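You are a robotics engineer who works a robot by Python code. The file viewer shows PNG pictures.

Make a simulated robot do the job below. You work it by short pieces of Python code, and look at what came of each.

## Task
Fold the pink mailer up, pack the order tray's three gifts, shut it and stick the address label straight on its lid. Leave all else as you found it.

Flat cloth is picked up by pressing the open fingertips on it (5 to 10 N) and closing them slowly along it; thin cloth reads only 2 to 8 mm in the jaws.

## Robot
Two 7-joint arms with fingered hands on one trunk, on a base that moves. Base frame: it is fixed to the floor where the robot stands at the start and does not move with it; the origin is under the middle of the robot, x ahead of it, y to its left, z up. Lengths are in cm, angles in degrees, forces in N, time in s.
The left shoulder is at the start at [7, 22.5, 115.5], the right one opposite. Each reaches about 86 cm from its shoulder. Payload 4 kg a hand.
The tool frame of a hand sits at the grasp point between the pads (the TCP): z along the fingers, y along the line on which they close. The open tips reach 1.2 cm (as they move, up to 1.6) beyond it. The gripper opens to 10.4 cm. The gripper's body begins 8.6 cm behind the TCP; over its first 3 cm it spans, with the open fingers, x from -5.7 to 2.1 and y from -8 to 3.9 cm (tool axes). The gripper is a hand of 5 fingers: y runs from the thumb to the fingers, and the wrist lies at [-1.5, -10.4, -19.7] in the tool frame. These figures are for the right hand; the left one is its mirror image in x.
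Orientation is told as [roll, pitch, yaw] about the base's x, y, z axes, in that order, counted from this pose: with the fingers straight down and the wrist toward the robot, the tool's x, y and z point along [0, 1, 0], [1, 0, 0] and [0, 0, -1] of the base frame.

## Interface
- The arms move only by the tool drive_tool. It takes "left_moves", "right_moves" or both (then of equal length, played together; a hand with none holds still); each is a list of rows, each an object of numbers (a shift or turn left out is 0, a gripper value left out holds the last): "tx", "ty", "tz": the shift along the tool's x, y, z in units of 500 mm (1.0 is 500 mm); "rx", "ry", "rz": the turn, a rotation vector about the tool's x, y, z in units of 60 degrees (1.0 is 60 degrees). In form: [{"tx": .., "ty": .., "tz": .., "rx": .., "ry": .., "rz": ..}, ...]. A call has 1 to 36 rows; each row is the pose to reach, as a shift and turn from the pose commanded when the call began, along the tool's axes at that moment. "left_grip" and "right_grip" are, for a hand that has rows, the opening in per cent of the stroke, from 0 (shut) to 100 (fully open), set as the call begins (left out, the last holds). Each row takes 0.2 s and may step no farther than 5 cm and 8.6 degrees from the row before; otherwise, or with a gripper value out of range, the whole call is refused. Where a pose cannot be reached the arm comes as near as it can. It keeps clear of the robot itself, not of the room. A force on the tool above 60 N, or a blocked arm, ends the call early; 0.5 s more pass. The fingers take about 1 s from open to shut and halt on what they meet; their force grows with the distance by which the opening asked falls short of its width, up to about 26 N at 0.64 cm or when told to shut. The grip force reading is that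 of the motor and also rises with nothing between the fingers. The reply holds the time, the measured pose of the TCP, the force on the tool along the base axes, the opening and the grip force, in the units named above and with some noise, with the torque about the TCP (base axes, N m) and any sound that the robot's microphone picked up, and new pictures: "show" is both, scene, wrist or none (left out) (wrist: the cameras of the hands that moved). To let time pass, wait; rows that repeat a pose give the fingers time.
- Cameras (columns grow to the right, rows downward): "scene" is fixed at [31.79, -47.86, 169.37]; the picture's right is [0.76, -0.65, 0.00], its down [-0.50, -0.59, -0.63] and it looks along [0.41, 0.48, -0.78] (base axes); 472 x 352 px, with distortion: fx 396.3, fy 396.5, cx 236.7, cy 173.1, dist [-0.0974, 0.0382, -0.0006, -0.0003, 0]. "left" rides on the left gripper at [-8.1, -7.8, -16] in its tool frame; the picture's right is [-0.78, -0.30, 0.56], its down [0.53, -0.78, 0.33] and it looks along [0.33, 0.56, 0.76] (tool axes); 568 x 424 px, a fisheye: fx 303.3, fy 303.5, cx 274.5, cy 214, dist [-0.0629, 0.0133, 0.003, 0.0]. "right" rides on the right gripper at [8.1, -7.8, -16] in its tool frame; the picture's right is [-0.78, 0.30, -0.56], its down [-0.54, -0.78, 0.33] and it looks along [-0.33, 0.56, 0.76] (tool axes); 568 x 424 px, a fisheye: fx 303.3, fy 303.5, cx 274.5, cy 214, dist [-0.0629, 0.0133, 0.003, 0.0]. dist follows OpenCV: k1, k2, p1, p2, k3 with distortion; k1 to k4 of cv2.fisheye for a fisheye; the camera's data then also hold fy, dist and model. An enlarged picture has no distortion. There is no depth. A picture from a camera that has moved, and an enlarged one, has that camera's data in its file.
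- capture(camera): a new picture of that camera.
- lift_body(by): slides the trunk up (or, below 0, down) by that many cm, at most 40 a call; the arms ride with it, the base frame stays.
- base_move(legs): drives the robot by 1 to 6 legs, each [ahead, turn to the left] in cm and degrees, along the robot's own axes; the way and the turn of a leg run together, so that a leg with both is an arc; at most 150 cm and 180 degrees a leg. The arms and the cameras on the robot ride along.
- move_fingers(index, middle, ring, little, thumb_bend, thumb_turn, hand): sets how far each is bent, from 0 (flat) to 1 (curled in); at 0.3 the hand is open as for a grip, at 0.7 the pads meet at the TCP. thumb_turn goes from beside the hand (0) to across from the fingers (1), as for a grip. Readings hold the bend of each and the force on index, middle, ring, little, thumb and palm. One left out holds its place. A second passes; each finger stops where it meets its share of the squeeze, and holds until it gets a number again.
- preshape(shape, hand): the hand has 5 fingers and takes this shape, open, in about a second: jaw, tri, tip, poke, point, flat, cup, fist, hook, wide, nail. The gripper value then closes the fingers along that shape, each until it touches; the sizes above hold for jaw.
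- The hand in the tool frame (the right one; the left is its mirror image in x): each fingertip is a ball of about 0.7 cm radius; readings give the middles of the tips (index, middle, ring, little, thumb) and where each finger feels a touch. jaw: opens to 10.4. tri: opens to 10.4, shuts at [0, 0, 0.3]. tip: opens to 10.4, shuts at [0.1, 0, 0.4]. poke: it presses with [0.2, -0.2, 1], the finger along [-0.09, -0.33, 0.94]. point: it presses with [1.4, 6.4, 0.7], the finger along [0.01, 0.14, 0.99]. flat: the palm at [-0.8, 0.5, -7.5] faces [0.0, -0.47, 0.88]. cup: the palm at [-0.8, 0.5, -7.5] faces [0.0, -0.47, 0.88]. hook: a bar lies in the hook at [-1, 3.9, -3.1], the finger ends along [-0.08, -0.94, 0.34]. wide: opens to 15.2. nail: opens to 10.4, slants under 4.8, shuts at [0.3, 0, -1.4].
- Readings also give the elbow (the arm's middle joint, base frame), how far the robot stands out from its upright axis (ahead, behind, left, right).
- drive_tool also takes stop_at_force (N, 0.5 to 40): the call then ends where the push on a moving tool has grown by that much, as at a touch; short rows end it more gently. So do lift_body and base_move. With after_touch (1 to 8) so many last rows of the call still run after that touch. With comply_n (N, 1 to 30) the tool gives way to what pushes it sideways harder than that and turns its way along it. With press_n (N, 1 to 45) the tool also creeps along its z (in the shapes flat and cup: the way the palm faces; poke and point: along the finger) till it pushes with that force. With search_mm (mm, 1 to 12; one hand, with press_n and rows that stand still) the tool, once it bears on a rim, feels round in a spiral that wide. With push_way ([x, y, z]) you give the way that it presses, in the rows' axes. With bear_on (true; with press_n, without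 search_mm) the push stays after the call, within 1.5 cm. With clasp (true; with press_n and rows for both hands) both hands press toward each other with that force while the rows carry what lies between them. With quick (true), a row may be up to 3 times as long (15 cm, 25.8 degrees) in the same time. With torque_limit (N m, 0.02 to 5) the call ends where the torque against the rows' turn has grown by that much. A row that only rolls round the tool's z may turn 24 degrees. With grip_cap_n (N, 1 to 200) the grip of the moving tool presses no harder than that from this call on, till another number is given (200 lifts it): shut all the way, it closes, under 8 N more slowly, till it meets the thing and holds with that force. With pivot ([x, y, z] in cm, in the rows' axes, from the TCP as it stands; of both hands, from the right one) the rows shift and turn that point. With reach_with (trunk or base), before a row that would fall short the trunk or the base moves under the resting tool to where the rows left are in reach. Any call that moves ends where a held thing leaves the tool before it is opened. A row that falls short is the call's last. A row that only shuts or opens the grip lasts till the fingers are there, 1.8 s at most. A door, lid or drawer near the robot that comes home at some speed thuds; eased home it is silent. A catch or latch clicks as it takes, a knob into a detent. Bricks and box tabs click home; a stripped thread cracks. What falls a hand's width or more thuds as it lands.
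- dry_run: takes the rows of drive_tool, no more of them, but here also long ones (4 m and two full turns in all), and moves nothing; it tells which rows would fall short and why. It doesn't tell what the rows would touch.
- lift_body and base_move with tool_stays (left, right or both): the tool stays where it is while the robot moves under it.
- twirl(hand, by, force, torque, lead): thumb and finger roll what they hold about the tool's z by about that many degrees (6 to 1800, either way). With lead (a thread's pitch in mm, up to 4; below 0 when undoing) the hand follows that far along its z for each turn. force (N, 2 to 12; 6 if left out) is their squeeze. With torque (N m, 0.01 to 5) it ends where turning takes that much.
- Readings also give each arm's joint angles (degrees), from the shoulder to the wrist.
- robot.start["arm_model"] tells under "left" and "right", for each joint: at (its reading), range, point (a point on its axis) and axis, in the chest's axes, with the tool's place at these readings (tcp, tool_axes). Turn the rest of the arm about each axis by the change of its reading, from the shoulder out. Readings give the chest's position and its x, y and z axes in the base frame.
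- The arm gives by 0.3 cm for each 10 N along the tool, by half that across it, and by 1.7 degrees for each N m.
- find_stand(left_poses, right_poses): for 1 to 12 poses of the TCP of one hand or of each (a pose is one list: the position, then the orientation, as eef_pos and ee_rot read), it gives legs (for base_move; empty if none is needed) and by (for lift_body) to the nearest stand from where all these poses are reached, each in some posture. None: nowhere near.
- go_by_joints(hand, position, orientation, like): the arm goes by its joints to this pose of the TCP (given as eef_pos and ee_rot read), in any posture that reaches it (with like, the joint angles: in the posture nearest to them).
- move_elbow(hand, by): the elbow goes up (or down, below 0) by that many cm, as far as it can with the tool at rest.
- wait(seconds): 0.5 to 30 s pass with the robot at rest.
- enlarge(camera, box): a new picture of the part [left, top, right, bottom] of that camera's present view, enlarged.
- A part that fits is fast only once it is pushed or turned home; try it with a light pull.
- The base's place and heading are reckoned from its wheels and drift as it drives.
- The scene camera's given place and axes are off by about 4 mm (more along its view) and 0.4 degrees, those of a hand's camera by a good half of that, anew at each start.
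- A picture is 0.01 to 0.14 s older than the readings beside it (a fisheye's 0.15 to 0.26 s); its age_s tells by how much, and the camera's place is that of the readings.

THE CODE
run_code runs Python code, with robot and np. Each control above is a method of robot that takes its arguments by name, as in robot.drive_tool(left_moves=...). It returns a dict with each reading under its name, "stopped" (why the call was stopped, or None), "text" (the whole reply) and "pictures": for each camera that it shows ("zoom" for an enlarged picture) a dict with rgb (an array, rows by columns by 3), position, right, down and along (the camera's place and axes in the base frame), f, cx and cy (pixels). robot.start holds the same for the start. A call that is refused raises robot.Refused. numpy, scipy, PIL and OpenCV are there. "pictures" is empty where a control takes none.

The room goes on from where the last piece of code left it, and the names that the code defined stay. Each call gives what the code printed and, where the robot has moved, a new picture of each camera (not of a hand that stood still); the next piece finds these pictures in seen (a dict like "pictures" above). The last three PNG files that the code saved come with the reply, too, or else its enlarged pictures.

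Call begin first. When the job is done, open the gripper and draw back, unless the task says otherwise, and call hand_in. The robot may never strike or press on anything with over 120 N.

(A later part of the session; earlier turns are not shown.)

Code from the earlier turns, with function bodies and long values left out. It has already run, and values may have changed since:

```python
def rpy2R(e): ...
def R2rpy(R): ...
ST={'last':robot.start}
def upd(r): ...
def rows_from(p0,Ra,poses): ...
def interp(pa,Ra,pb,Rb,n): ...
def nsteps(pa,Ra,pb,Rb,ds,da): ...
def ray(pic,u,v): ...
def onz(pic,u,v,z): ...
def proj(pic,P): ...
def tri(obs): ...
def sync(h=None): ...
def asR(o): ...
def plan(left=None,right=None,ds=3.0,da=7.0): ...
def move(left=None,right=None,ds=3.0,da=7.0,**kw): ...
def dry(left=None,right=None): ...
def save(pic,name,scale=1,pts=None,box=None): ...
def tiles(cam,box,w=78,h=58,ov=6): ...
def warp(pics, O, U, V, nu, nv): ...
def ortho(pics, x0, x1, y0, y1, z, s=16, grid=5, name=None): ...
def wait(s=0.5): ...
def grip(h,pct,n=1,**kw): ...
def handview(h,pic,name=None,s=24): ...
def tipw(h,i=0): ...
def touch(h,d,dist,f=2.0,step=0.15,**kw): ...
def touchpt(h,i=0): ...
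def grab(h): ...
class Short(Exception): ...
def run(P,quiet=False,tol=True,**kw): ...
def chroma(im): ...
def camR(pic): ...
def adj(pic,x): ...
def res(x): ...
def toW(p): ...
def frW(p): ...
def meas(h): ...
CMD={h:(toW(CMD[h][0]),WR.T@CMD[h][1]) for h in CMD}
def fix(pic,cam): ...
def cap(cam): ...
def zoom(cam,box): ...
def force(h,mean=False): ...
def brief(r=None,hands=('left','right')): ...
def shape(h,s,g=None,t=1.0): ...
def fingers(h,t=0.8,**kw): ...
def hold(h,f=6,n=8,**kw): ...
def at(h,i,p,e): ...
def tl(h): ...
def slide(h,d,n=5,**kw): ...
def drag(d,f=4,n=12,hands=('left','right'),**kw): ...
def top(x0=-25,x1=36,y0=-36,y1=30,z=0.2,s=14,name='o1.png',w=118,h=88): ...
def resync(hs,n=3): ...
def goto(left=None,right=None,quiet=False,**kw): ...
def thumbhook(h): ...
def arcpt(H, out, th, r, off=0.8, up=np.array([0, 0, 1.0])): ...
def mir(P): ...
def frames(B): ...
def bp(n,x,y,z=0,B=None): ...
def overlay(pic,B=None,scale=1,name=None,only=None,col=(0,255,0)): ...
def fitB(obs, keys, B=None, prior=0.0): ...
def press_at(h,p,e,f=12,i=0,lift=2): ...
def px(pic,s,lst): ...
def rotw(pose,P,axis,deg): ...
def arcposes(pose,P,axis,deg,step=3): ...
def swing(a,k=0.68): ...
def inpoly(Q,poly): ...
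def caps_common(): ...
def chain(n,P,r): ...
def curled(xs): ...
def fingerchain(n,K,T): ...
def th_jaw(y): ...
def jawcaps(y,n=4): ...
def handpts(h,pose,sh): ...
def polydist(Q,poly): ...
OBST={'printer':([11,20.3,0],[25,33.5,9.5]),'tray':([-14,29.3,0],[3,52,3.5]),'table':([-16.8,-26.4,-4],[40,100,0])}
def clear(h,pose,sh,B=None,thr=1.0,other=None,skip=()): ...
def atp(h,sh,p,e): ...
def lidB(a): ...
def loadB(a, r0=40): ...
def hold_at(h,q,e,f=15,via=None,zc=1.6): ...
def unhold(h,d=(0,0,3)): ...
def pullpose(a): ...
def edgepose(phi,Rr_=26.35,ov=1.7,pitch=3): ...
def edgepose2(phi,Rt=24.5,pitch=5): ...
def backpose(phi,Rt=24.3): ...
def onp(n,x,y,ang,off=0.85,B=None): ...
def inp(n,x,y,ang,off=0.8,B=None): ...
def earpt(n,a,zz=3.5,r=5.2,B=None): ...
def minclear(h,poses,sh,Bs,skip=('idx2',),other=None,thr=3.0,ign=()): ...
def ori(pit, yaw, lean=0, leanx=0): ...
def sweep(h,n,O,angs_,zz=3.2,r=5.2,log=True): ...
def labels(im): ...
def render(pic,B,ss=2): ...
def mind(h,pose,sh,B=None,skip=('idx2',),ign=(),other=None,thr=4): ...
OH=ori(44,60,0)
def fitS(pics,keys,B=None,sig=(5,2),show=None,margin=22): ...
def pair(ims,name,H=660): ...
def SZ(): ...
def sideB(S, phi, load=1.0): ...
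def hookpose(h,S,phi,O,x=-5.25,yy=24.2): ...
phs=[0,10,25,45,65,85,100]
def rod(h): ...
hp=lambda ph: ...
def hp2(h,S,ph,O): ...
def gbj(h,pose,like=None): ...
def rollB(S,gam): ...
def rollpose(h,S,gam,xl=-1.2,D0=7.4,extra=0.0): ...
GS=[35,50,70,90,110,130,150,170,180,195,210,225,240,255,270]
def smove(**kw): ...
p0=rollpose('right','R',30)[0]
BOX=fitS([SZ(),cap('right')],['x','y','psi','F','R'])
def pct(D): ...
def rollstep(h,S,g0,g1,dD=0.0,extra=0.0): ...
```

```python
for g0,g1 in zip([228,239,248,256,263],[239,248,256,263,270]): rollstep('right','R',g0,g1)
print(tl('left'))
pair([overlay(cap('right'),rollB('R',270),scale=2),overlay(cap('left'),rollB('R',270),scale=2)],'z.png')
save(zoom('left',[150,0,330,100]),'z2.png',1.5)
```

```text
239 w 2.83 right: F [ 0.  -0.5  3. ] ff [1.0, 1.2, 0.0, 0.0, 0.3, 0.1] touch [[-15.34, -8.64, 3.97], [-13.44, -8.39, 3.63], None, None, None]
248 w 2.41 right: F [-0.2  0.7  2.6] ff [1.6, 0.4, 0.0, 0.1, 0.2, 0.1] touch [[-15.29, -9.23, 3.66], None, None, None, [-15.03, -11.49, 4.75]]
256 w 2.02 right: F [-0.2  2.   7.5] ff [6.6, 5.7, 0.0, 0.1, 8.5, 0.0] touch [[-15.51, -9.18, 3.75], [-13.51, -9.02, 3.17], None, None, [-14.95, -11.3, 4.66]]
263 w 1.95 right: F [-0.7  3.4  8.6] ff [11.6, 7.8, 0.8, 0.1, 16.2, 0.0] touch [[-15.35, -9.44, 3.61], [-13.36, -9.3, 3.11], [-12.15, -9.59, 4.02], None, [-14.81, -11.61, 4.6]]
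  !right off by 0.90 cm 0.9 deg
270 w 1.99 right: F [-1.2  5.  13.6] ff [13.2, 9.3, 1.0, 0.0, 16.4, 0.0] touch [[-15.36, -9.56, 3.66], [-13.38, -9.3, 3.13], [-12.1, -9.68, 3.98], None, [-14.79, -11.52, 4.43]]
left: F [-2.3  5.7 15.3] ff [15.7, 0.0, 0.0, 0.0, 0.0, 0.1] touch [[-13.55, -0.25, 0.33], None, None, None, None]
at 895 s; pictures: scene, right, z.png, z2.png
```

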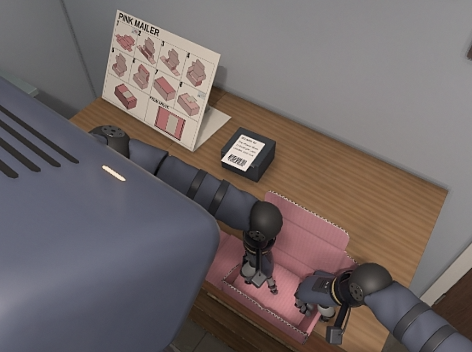

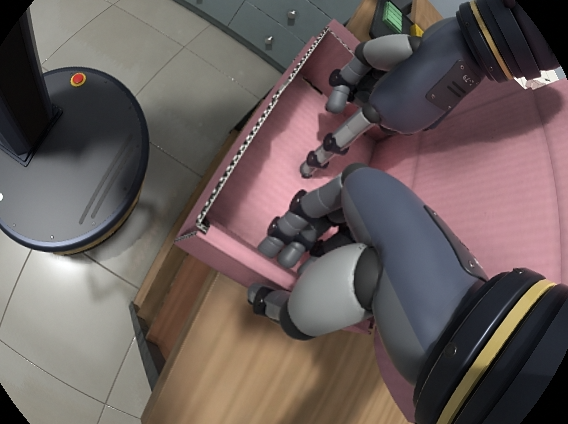

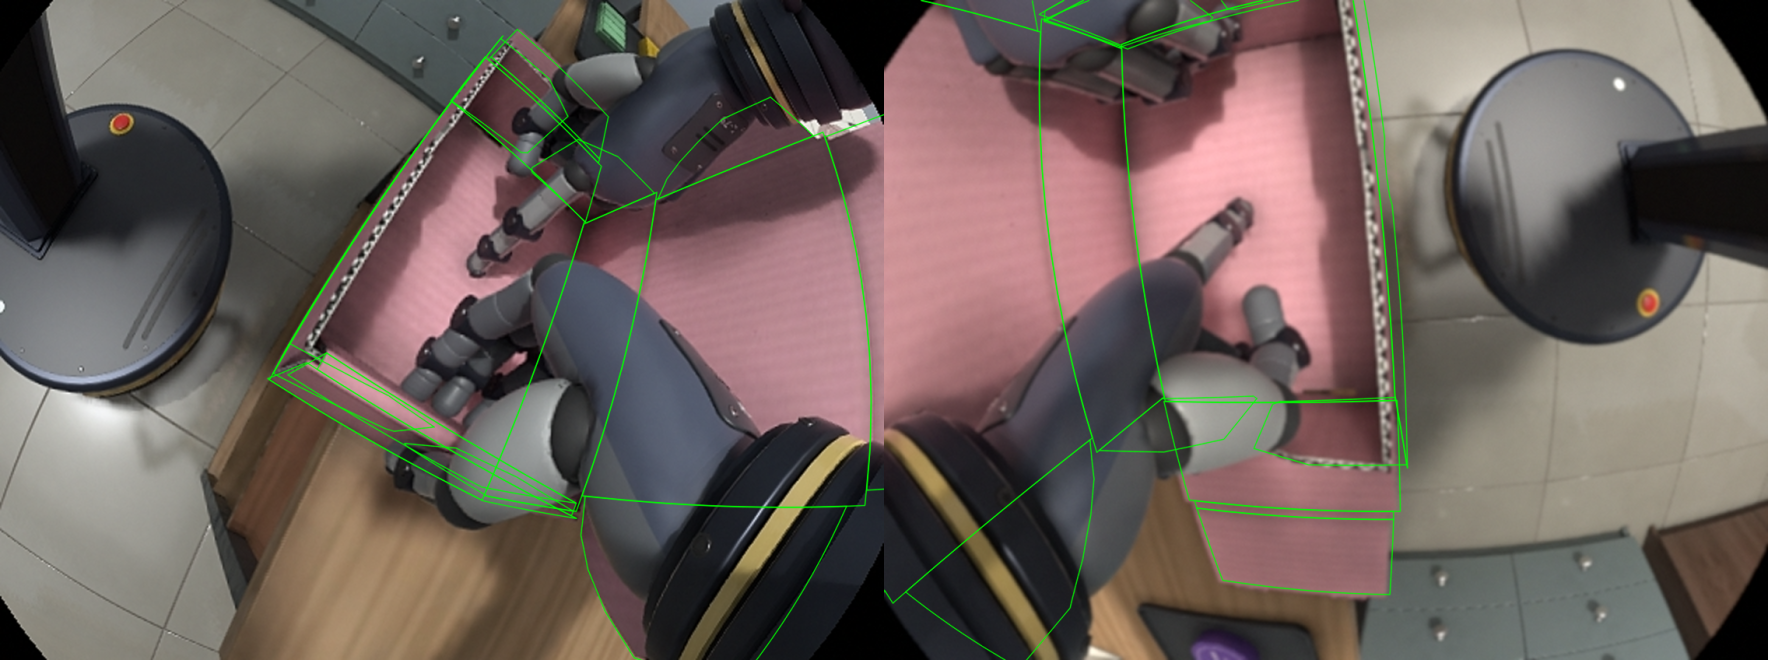

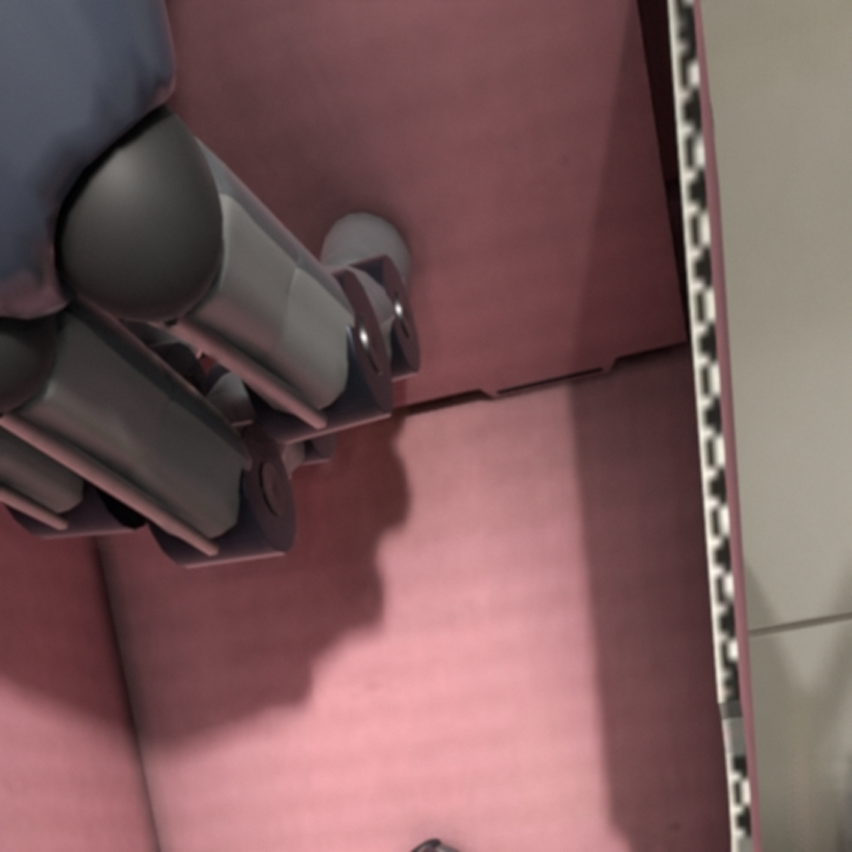

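```python
za=zoom('scene',[280,280,350,332])
for i in range(7):
    p,R=CMD['right']
    try: run({'right':[(p+[0,0.05,0.15],R)]*2},quiet=True)
    except Short as e: print(e)
    wait(.5); print(i,'w',ST['last']['right_gripper_width'],tl('right'))
    if ST['last']['right_gripper_width']<1.1 or force('right',True)[2]<-4: break
print(tl('left'))
pair([za['rgb'],zoom('scene',[280,280,350,332])['rgb']],'z.png')
save(zoom('left',[150,0,330,100]),'z2.png',1.5)
```

```text
0 w 2.01 right: F [ 0.4  4.3 10. ] ff [13.2, 8.4, 1.0, 0.0, 17.3, 0.1] touch [[-15.32, -9.77, 3.6], [-13.61, -9.58, 3.17], [-12.1, -9.9, 3.99], None, [-14.81, -11.85, 4.52]]
1 w 1.95 right: F [0.4 3.7 6.9] ff [11.9, 7.1, 1.2, 0.0, 16.2, 0.0] touch [[-15.35, -9.77, 3.69], [-13.75, -9.65, 3.11], [-12.0, -9.94, 4.04], None, [-14.86, -11.88, 4.53]]
2 w 1.9 right: F [0.2 2.2 3.2] ff [10.1, 6.0, 1.0, 0.0, 15.2, 0.0] touch [[-15.34, -9.93, 3.74], [-13.73, -9.74, 3.22], [-12.05, -10.07, 4.11], None, [-14.9, -11.9, 4.64]]
3 w 1.89 right: F [0.9 1.5 1.1] ff [9.5, 5.5, 1.0, 0.1, 14.8, 0.0] touch [[-15.27, -9.99, 3.77], [-13.65, -9.92, 3.27], [-12.06, -10.15, 4.05], None, [-14.85, -11.89, 4.51]]
4 w 1.76 right: F [-0.3  0.1 -0. ] ff [9.4, 4.1, 0.7, 0.0, 14.5, 0.1] touch [[-15.27, -10.0, 3.81], [-13.5, -10.0, 3.5], [-11.92, -10.18, 4.15], None, [-14.77, -11.89, 4.69]]
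5 w 1.64 right: F [ 0.2 -1.8 -0.4] ff [7.8, 3.3, 0.3, 0.1, 14.0, 0.0] touch [[-15.29, -10.18, 3.9], [-13.61, -10.2, 3.59], None, None, [-14.85, -11.79, 4.66]]
6 w 1.29 right: F [-0.2 -2.7  0. ] ff [8.1, 3.6, 0.1, 0.1, 15.1, 0.0] touch [[-15.42, -10.34, 3.88], [-13.56, -10.32, 3.84], None, None, [-14.77, -11.73, 4.66]]
left: F [-0.4  0.1 17. ] ff [17.1, 0.0, 0.0, 0.0, 0.1, 0.0] touch [[-13.3, -0.81, 0.35], None, None, None, None]
at 904 s; pictures: scene, right, left, z.png, z2.png
```

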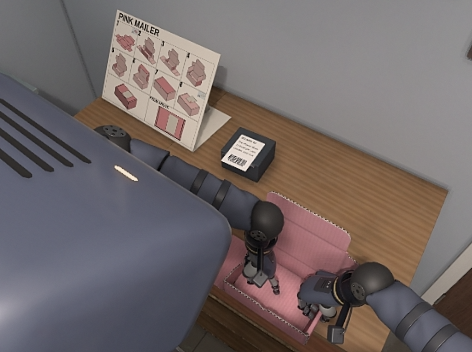

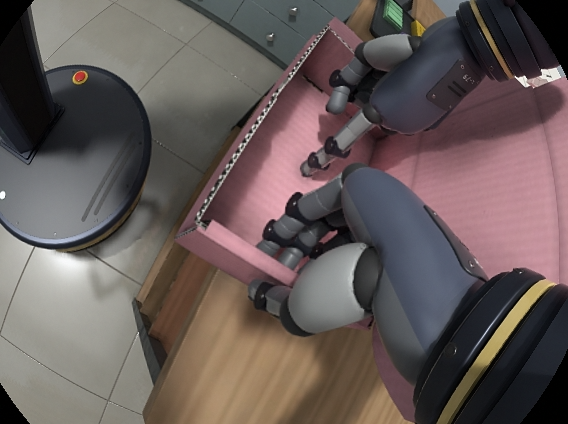

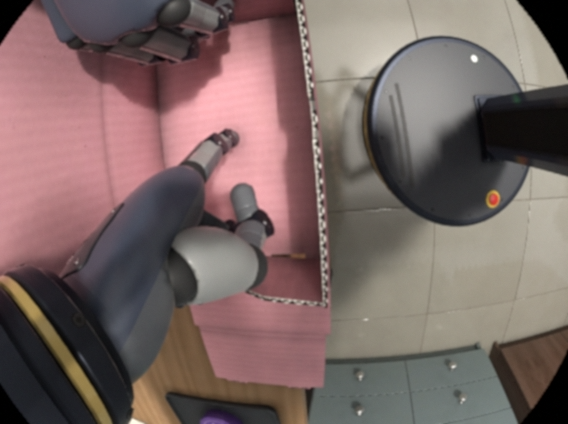

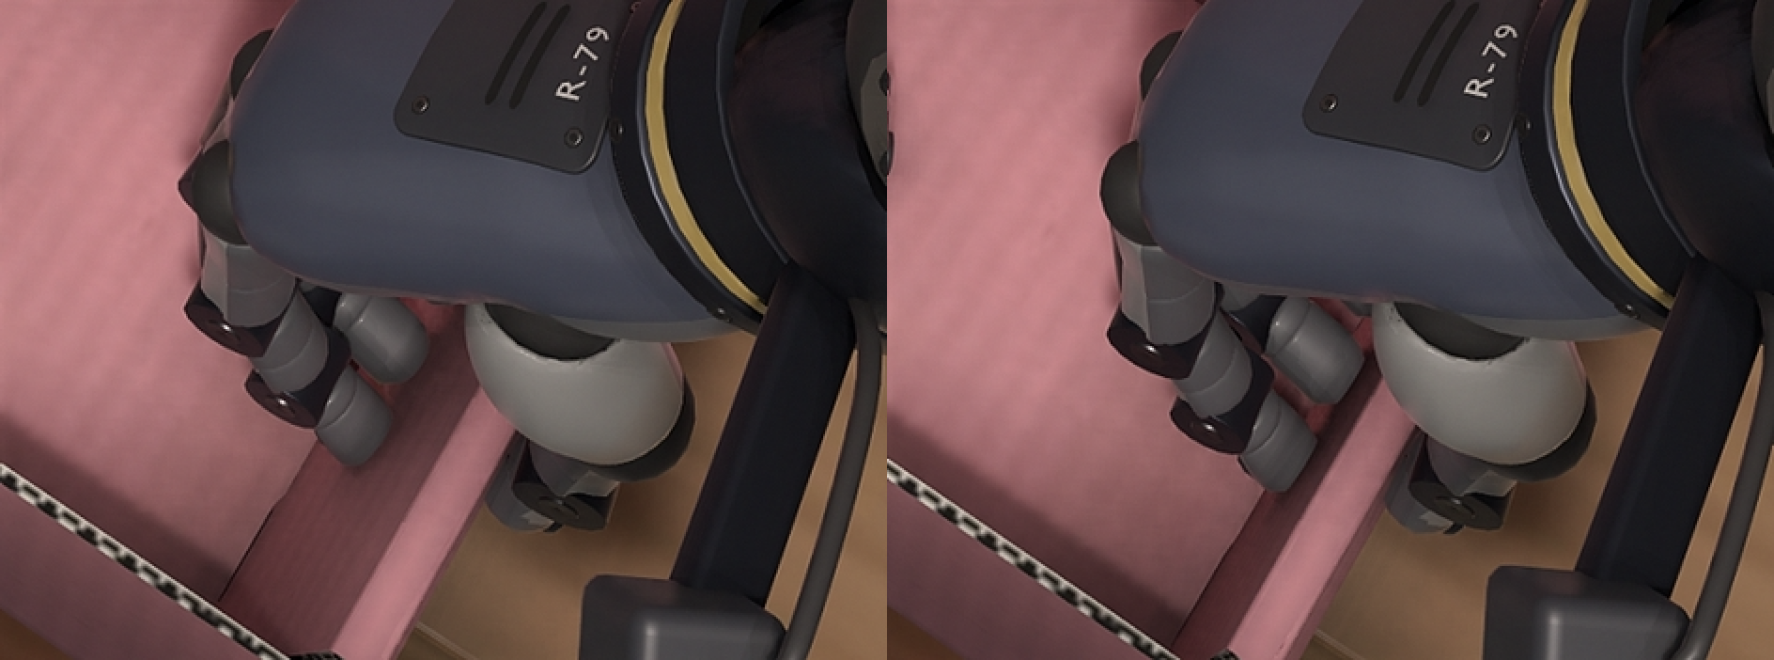

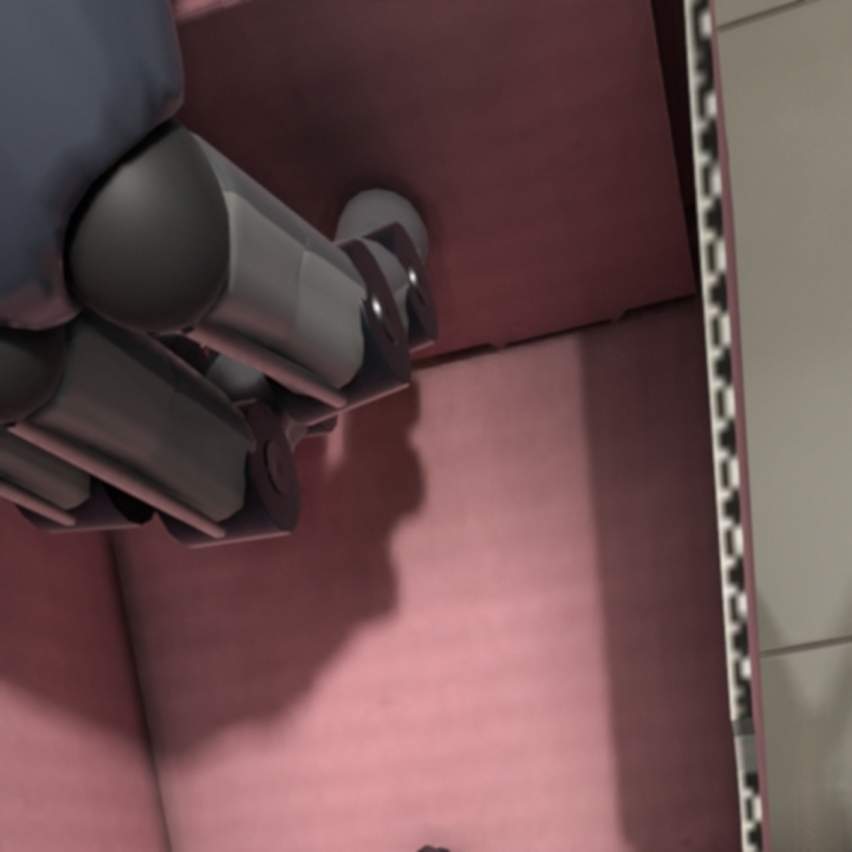

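```python
def snd(r): return [l for l in r['text'].split('\n') if 'sound' in l.lower() or 'click' in l.lower() or 'heard' in l.lower()]
for i in range(5):
    p,R=CMD['right']; F=force('right',True)
    try: r=run({'right':[(p+[0,np.clip(F[1]*0.03,-.1,.1),0.1 if F[2]>-2.5 else 0],R)]*3},quiet=True,right_grip=0,grip_cap_n=26)
    except Short as e: print(e)
    r=wait(.5); print(i,snd(r),'w',ST['last']['right_gripper_width'],tl('right'))
    if ST['last']['right_gripper_width']<0.75: break
print(tl('left'))
save(zoom('scene',[280,280,350,332]),'z.png',2)
save(zoom('left',[150,0,330,100]),'z2.png',1.5)
```

```text
0 [] w 0.92 right: F [-0.9 -2.3 -1.7] ff [10.2, 5.2, 1.5, 0.0, 19.8, 0.0] touch [[-15.43, -10.56, 4.11], [-13.69, -10.63, 4.28], [-12.13, -10.73, 4.56], None, [-14.93, -11.61, 4.69]]
1 [] w 0.81 right: F [-1.1 -2.  -1.4] ff [9.7, 5.9, 1.7, 0.0, 19.6, 0.0] touch [[-15.32, -10.58, 4.36], [-13.78, -10.69, 4.41], [-12.17, -10.77, 4.79], None, [-14.82, -11.57, 4.9]]
2 [] w 0.79 right: F [-1.1  1.2 -2.6] ff [10.9, 7.2, 2.5, 0.1, 19.2, 0.0] touch [[-15.21, -10.56, 4.56], [-13.62, -10.59, 4.55], [-11.96, -10.6, 4.92], None, [-14.66, -11.44, 5.02]]
3 [] w 0.86 right: F [-0.8 -0.4 -1.3] ff [10.7, 5.7, 2.7, 0.0, 19.8, 0.0] touch [[-15.14, -10.46, 4.51], [-13.52, -10.61, 4.57], [-11.88, -10.57, 4.93], None, [-14.62, -11.58, 5.08]]
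4 [] w 0.84 right: F [ 0.1 -1.5 -1.8] ff [10.5, 5.0, 2.8, 0.0, 19.8, 0.0] touch [[-15.27, -10.57, 4.41], [-13.81, -10.61, 4.4], [-12.05, -10.68, 4.79], None, [-14.85, -11.59, 4.98]]
left: F [-1.3  2.9 16.6] ff [15.9, 0.1, 0.0, 0.0, 0.1, 0.0] touch [[-13.43, -0.49, 0.6], None, None, None, None]
at 912 s; pictures: scene, right, z.png, z2.png
```

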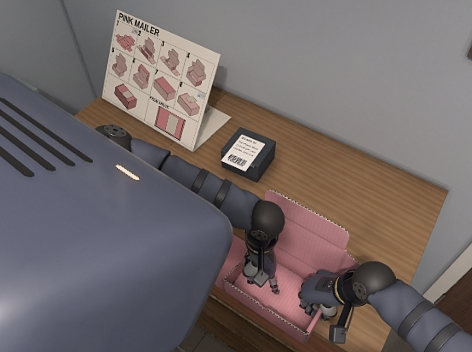

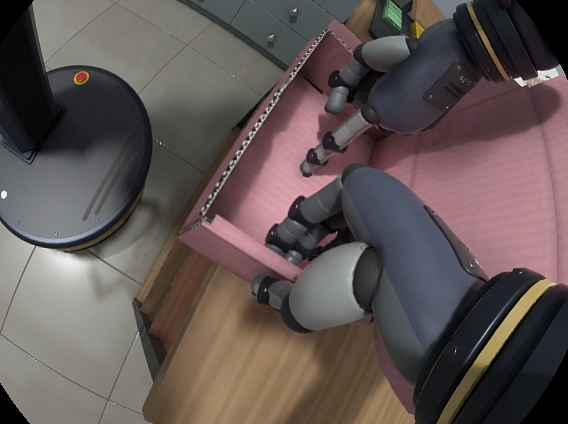

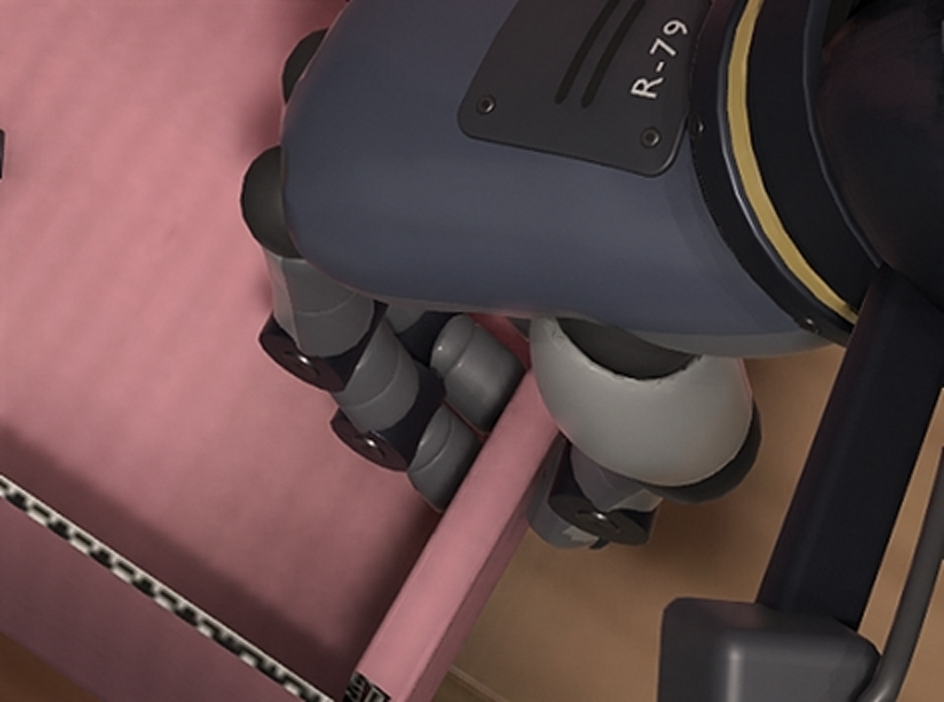

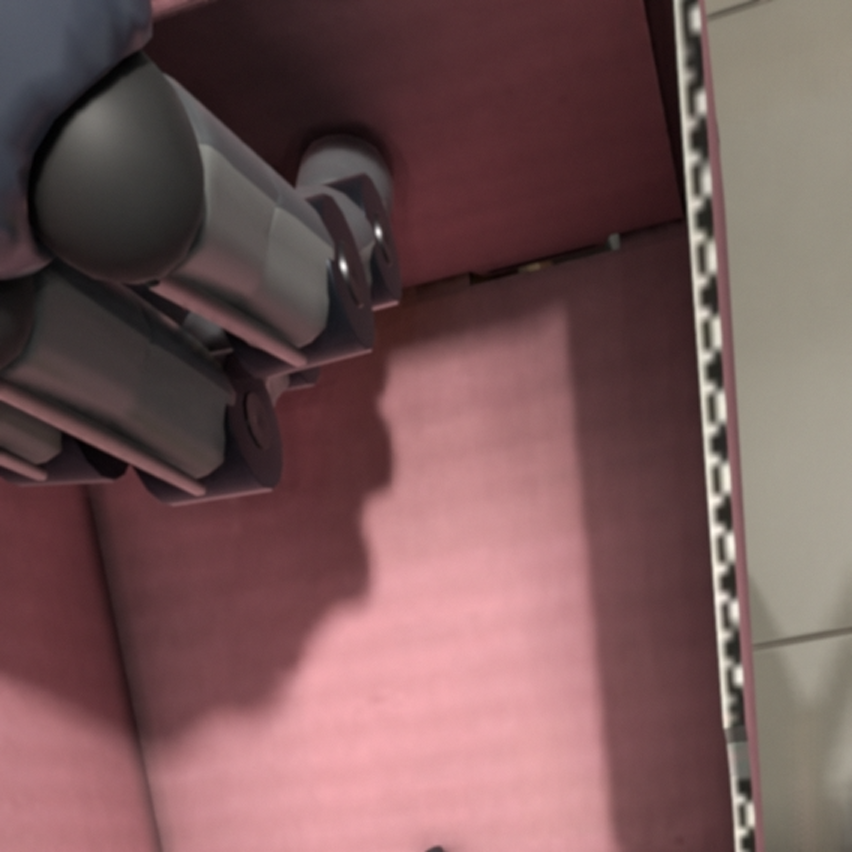

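```python
for i in range(8):
    p,R=CMD['right']; F=force('right',True)
    try: r=run({'right':[(p+[0,np.clip(F[1]*0.03,-.1,.1),-0.15],R)]*2},quiet=True)
    except Short as e: print(e)
    r=wait(.5); print(i,snd(r),'w',ST['last']['right_gripper_width'],tl('right'))
    if force('right',True)[2]>5: break
print(tl('left')); print(r['text'][-700:])
save(zoom('left',[150,0,330,100]),'z2.png',1.5)
```

```text
0 [] w 0.82 right: F [ 0.2  0.  -1.2] ff [11.3, 5.5, 2.8, 0.0, 19.5, 0.0] touch [[-15.38, -10.59, 4.34], [-13.69, -10.64, 4.3], [-12.03, -10.71, 4.7], None, [-14.85, -11.66, 4.81]]
1 [] w 0.83 right: F [-1.  -1.3  0.1] ff [11.0, 5.3, 2.6, 0.0, 19.8, 0.1] touch [[-15.33, -10.76, 4.17], [-13.67, -10.77, 4.21], [-12.02, -10.93, 4.65], None, [-14.77, -11.73, 4.72]]
2 [] w 0.82 right: F [ 1.9 -0.4  0.1] ff [11.2, 5.4, 3.4, 0.1, 20.2, 0.1] touch [[-15.2, -10.75, 4.13], [-13.78, -10.89, 4.13], [-12.05, -10.95, 4.57], None, [-14.73, -11.64, 4.63]]
3 [] w 0.83 right: F [ 2.8 -1.5  0.2] ff [11.1, 5.2, 3.2, 0.1, 20.7, 0.0] touch [[-15.28, -10.83, 4.23], [-13.69, -10.93, 4.29], [-12.08, -10.96, 4.66], None, [-14.73, -11.83, 4.78]]
4 [] w 0.82 right: F [ 1.5 -1.5  2.7] ff [11.5, 5.3, 3.4, 0.0, 20.8, 0.1] touch [[-15.23, -10.92, 4.15], [-13.69, -10.92, 4.27], [-12.11, -10.94, 4.64], None, [-14.76, -11.83, 4.74]]
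5 [] w 0.82 right: F [ 1.1 -1.5  5.3] ff [11.3, 5.0, 3.1, 0.0, 21.5, 0.0] touch [[-15.19, -10.58, 4.08], [-13.69, -10.61, 4.17], [-11.97, -10.68, 4.43], None, [-14.67, -11.56, 4.53]]
left: F [ 0.9 -0.2 15.1] ff [15.0, 0.0, 0.0, 0.0, 0.0, 0.0] touch [[-13.22, -0.89, 0.19], None, None, None, None]
5.7
right_shape: jaw
right_bend: [0.7, 0.69, 0.7, 0.7, 0.67, 1.0]
right_finger forces: [11.3, 5.0, 3.1, 0.0, 21.5, 0.0]
right_fingertips: [[0.43, 0.92, 0.26], [-1.02, 0.97, 0.26], [-2.8, 0.9, -0.07], [-4.32, 0.93, -1.22], [-0.16, -0.97, 0.22]]
right_touch: [[0.4, 0.55, 0.36], [-1.1, 0.52, 0.27], [-2.83, 0.43, 0.03], -, [-0.14, -0.5, 0.13]]
right_joint angles: [49.2, 46.6, -85.0, 105.2, 67.7, -52.1, -28.9]
right_elbow: [60.03, -70.78, 115.56]
trunk travel left (down, up): [-80.9, 13.1]
robot x, y, heading: [21.27, -36.97, 18.9]
stands out: [47.1, 27.0, 37.3, 52.0]
chest position: [21.31, -36.85, 131.34]
chest axes: [[0.9442, 0.3295, 0.0013], [-0.3295, 0.9442, 0.0002], [-0.0012, -0.0006, 1.0]]
at 920 s; pictures: scene, right, z2.png
```

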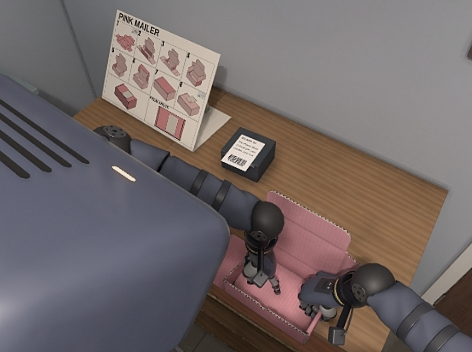

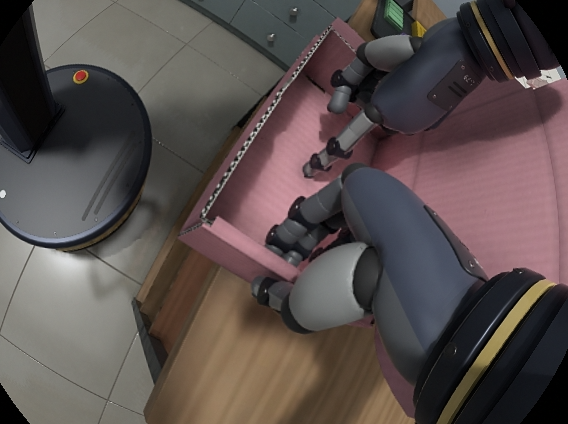

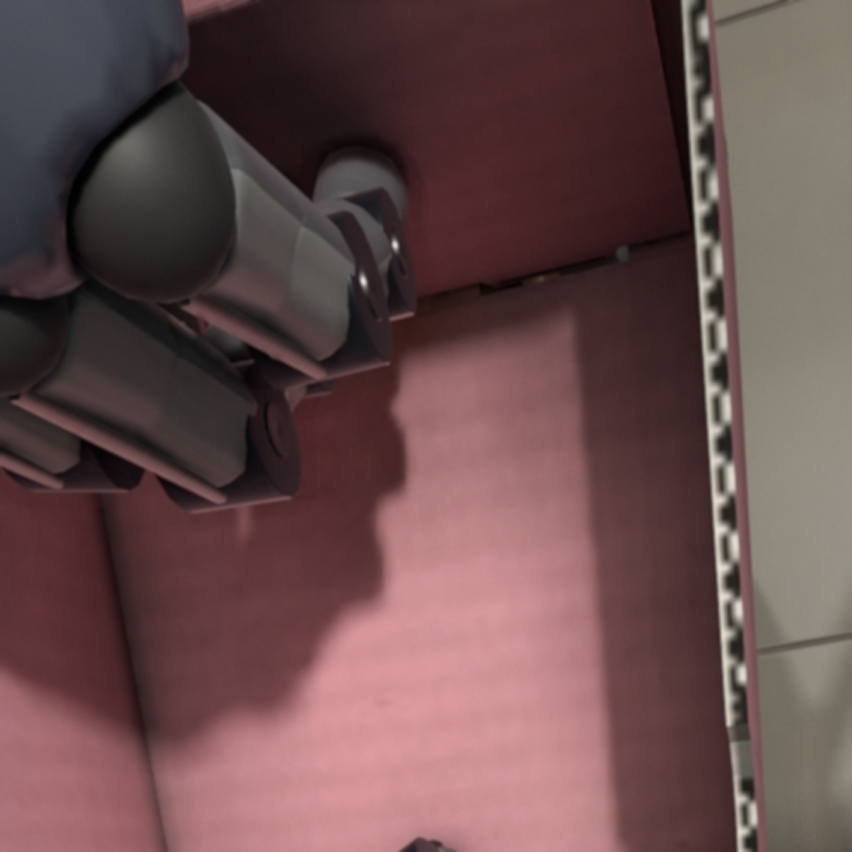

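```python
def upd(r):
    if 'left_eef_pos' in r: ST['last']=r
    ks=[k for k in r if any(s in k.lower() for s in ('sound','heard','noise','mic'))]
    for k in ks: print('  ** SOUND',k,r[k],'t',r.get('time_s'))
    if not ks and snd(r): print('  ** SOUND',snd(r))
    return r
p,R=CMD['right']; c=(tipw('right',0)+tipw('right',4))/2
ps=arcposes((p+[0,0,0.15],R),c,[1,0,0],13,1.5)
print(R2rpy(ps[-1][1]))
smove(right=ps,ds=0.3,da=1.5,quiet=True); wait(.6); print('w',ST['last']['right_gripper_width'],tl('right'))
za=zoom('left',[150,0,330,100])
grip('right',22,n=5); wait(.6); print('w',ST['last']['right_gripper_width'],tl('right'))
pair([za['rgb'],zoom('left',[150,0,330,100])['rgb']],'z2.png',800)
```

```text
[ 0.21  0.   89.1 ]
w 0.84 right: F [ 0.9 -1.8  2.4] ff [10.2, 3.5, 3.1, 1.2, 20.3, 0.0] touch [[-15.23, -10.77, 4.2], [-13.86, -10.76, 4.26], [-12.11, -10.81, 4.65], [-10.66, -10.92, 5.8], [-14.88, -11.6, 4.37]]
  ** SOUND heard click, click t 925.6
  >> heard: click, click
w 2.12 right: F [0.2 0.4 0.2] ff [0.0, 0.0, 0.1, 0.1, 0.0, 0.0] touch [None, None, None, None, None]
at 926 s; pictures: scene, right, z2.png
```

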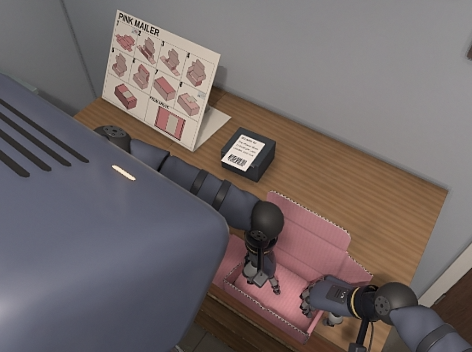

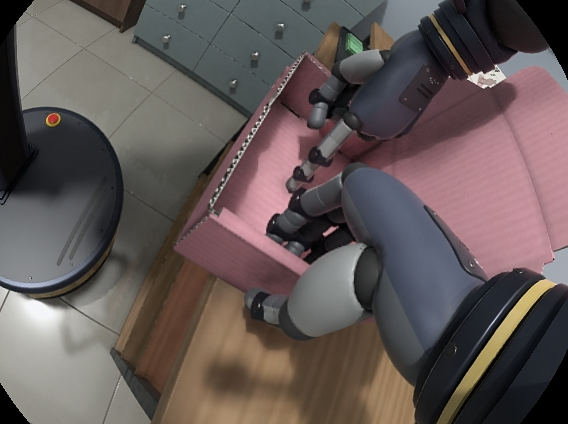

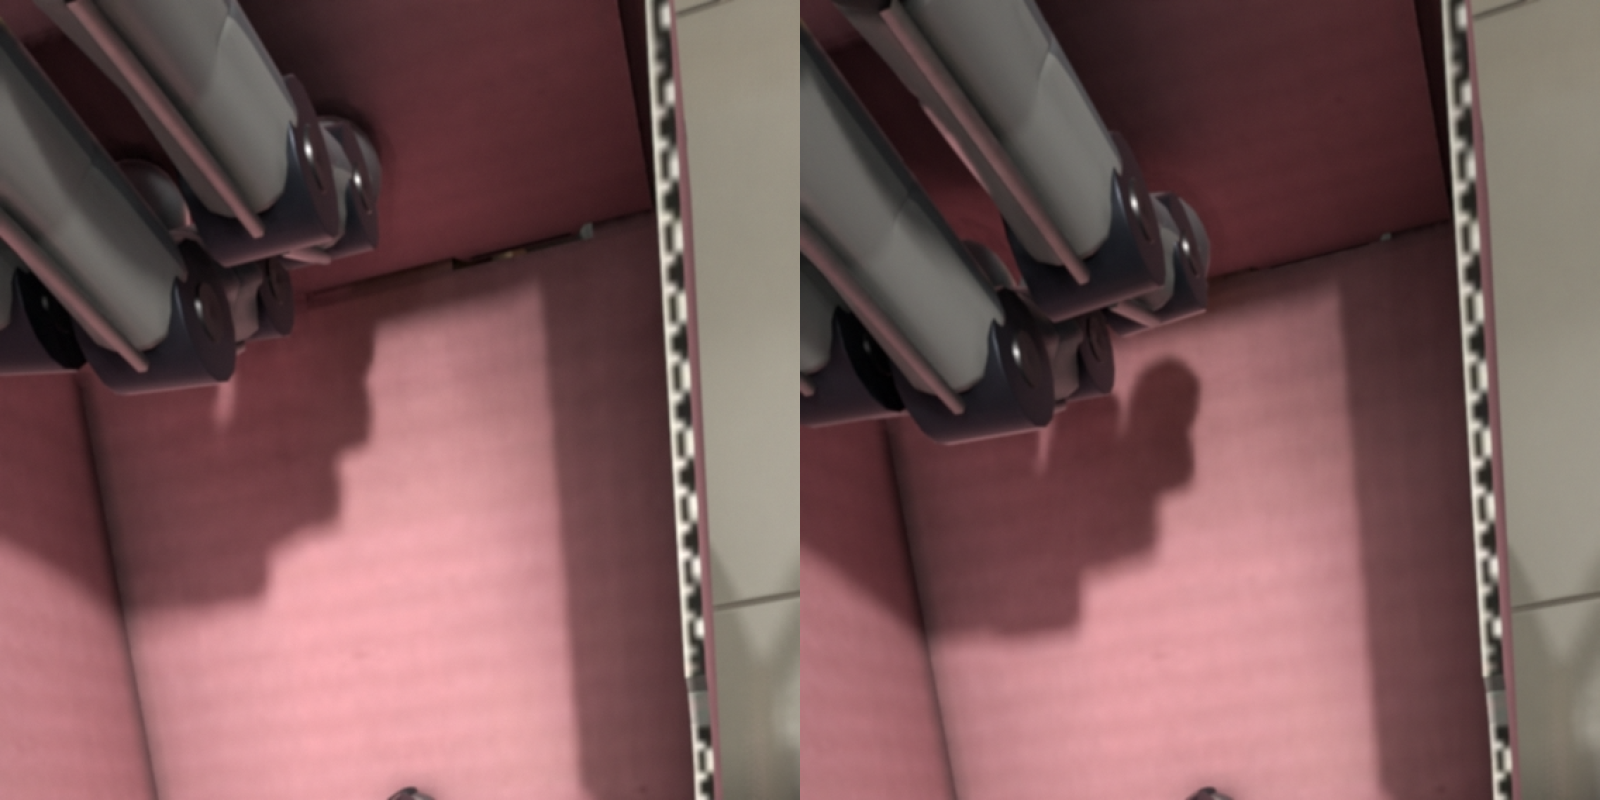

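```python
BOX.update(R=90,Rs=90,Ri=90,FR=90,BR=90)
grip('right',35,n=3); slide('right',[0,0,9],6); move(right=[([-14,-24,18],[0,15,70])],quiet=True)
unhold('left',(0,0.3,3)); slide('left',[0,1,10],5); move(left=[([-14,24,18],[0,10,-50])],quiet=True)
thumbhook('left'); rod('right')
OBST['tray']=([-14.3,29.0,0],[2.6,50.5,1.3]); OBST['candle']=([-8.3,31,0],[-2,37.3,3.5]); OBST['melts']=([-12.7,37.5,0],[-7.7,47.3,2.8]); OBST['tea']=([-4.8,39.5,0],[0.6,49.2,3.5])
BOX=fitS([SZ(),cap('left'),cap('right')],['x','y','psi','F','B'],show='z.png')
OKl=rpy2R([0,-15,-45]); hr=atp('right','rod',bp('base',-0.1,-0.7,0.8),OH)
print(clear('right',hr,'rod',thr=1.5,skip=('idx2',)))
def hpl(ph): 
    p,R=hookpose('left','L',ph,OKl,x=float(np.interp(ph,[0,60],[-5.35,-5.0])),yy=float(np.interp(ph,[0,25,50,70],[24.65,24.3,24.6,24.9]))); return p+[0,0,0.15*min(ph/60,1)],R
for ph in phs: print(ph,clear('left',hpl(ph),'hook',sideB('L',ph),thr=1.2,other=('right',hr,'rod')))
p0=hpl(0); pre=(p0[0]+[-2.2,2.2,-0.4],OKl); print(clear('left',pre,'hook',thr=2))
r=dry(left=[(pre[0]+[0,0,10],OKl),pre]+[hpl(a) for a in phs],right=[(hr[0]+[0,0,12],OH)]+[hr]*(len(phs)+1))
```

```text
[[-0.43, -0.96, -5.24], [0.93, -0.4, -4.7], [2.49, -0.7, -5.51], [3.58, -0.83, -6.13], [-0.09, -2.88, -1.52]]
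[[1.21, 9.62, -2.45], [-1.0, -0.71, -5.68], [-2.38, -1.04, -6.37], [-3.76, -0.97, -6.63], [1.04, 3.59, -3.44]] [0.0, 1.0, 1.0, 1.0, 1.0, 0.93]
{'x': -13.51, 'y': -0.44, 'psi': -0.69, 'F': 86.62, 'B': 89.52} cost 8.0
{'palm-lid': 1.0, 'curl1-Rs': 1.1, 'curl2-Rs': 1.1, 'curl1-Ri': 1.1, 'curl2-Ri': 1.1}
0 {'thumb1-Li': 0.1, 'thumb2-Li': -0.1, 'thumb2-table': 1.1}
10 {'curl1-Li': 1.1, 'curl2-Li': 1.1, 'thumb1-Li': 0.1, 'thumb2-Li': -0.0}
25 {'curl1-Li': 0.7, 'curl2-Li': 0.7, 'thumb1-Li': 0.3, 'thumb2-Li': -0.0}
45 {'curl1-Li': 1.0, 'curl2-Li': 1.0, 'thumb1-Li': 0.8, 'thumb2-Li': -0.0}
65 {'thumb2-Li': -0.0}
85 {'thumb2-Li': 0.0}
100 {'thumb2-Li': 0.1}
{'curl0-Li': 1.4, 'curl1-Li': 0.9, 'curl2-Li': 0.9, 'thumb2-Li': 1.5, 'curl1-tray': 1.5, 'curl2-tray': 1.5, 'curl0-table': 1.6, 'curl1-table': 1.1, 'curl2-table': 1.1}
every row is in reach
left fingertips at the last pose, as now bent (base frame): [[54.9, -19.1, 98.9], [55.9, -18.1, 97.9], [56.3, -16.5, 98.6], [56.6, -15.4, 99.1], [54.1, -18.2, 94.1]]
right fingertips at the last pose, as now bent (base frame): [[61.7, -27.1, 81.1], [62.5, -32.6, 90.6], [64.1, -32.8, 91.2], [65.3, -32.8, 91.5], [60.9, -30.7, 85.9]]
at 950 s; pictures: scene, right, left, z.png
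```

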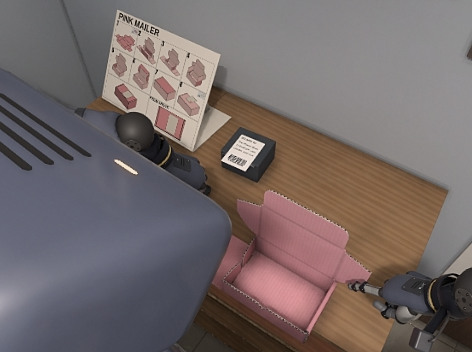

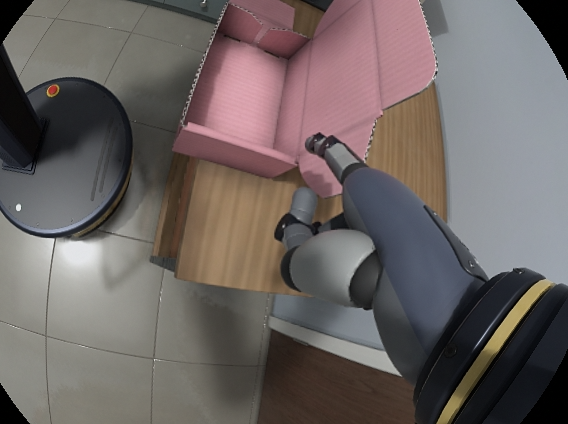

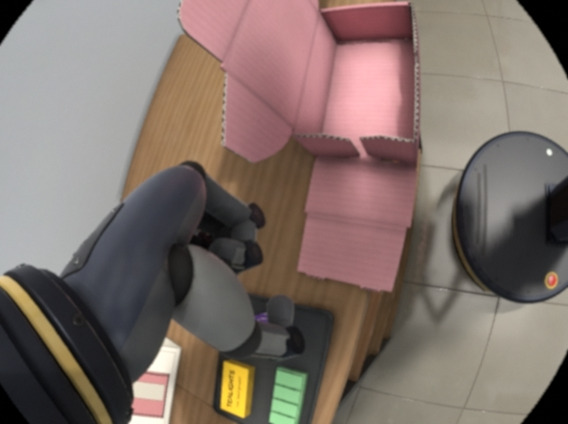

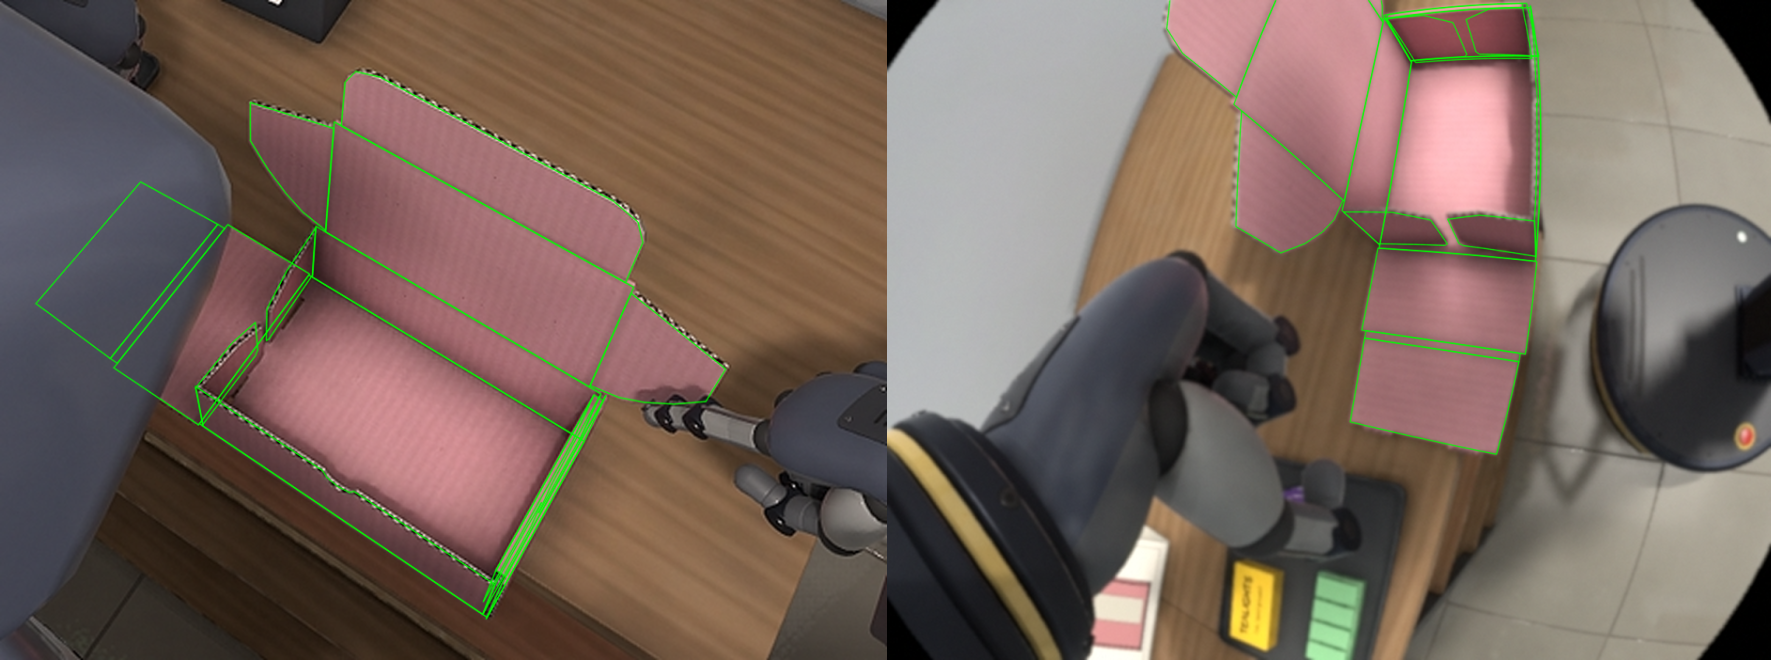

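```python
q=bp('base',-0.3,-0.7)
hold_at('right',q,OH,16,via=[at('right',0,[q[0]-2,q[1]-6,16],OH),at('right',0,[q[0],q[1],12],OH)])
OKl=rpy2R([0,-19,-45])
p0=hpl(0); pre=(p0[0]+[-2.2,2.2,-0.35],OKl)
goto(left=[(pre[0]+[0,0,10],OKl),pre],quiet=True); print(tl('left')); move(left=[(p0[0]+[0,0,-0.35],OKl)],ds=0.6,quiet=True)
for a0,a1 in zip([0,15,35,55,75],[15,35,55,75,98]):
    smove(left=[hpl(a) for a in np.linspace(a0,a1,6)[1:]],ds=0.7,quiet=True); wait(.5); print(a1,tl('left'))
smove(left=[hpl(a) for a in (90,80,70,60,50,42)],ds=0.8,quiet=True); wait(.8); print(tl('left'))
BOX.update(L=50,Ls=1,Li=1)
overlay(cap('left'),scale=1.6,name='z.png'); brief()
```

```text
>> stopped in row 11 (right hand): the force on the tool changed by as much as was asked; the commanded pose now lies on the row's line, as far along as the tool got
right: F [-1.5 -2.7 12.4] ff [14.7, 0.0, 0.0, 0.1, 0.0, 0.0] touch [[-13.27, -0.61, 0.3], None, None, None, None]
left: F [-0.5 -0.5 -0.8] ff [0.0, 0.1, 0.0, 0.0, 0.0, 0.1] touch [None, None, None, None, None]
15 left: F [ 0.   0.2 -0.3] ff [0.1, 0.0, 0.0, 0.0, 0.4, 0.1] touch [None, None, None, None, [-18.37, 23.74, 3.12]]
35 left: F [-0.2  0.  -1.1] ff [0.0, 0.1, 0.0, 0.0, 0.7, 0.1] touch [None, None, None, None, [-18.23, 21.84, 7.17]]
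55 left: F [-0.   0.5 -0.3] ff [0.0, 0.0, 0.1, 0.0, 0.6, 0.0] touch [None, None, None, None, [-18.17, 18.71, 10.71]]
75 left: F [-0.   1.1 -0.2] ff [0.0, 0.0, 0.1, 0.1, 0.6, 0.1] touch [None, None, None, None, [-17.98, 14.19, 12.45]]
98 left: F [ 0.4  0.9 -0.1] ff [0.1, 0.1, 0.0, 0.1, 0.9, 0.0] touch [None, None, None, None, [-17.96, 8.83, 13.24]]
left: F [ 0.2 -0.3  0.2] ff [0.1, 0.1, 0.0, 0.0, 0.0, 0.1] touch [None, None, None, None, None]
t=985.0
 left: pos [-15.76  19.21   7.66] rpy [ -0.1 -19.2 -44.7] F [ 0.2 -0.3  0.2] w 3.47 ff [0.1, 0.1, 0.0, 0.0, 0.0, 0.1] idx [-17.77  20.51  13.03] thumb [-18.06  21.42   8.1 ] q [20.8, 64.6, -67.3, 115.4, 16.6, -11.3, 32.4]
 right: pos [-16.92  -9.26   5.35] rpy [ 0.5 42.1 60.4] F [-2.2 -4.1 15.1] w 4.61 ff [15.0, 0.0, 0.0, 0.0, 0.1, 0.0] idx [-13.55  -0.93   0.77] thumb [-15.33  -4.44   5.5 ] q [56.3, 28.5, -91.5, 98.2, 59.5, -82.5, 16.7]
at 985 s; pictures: scene, right, left, z.png
```

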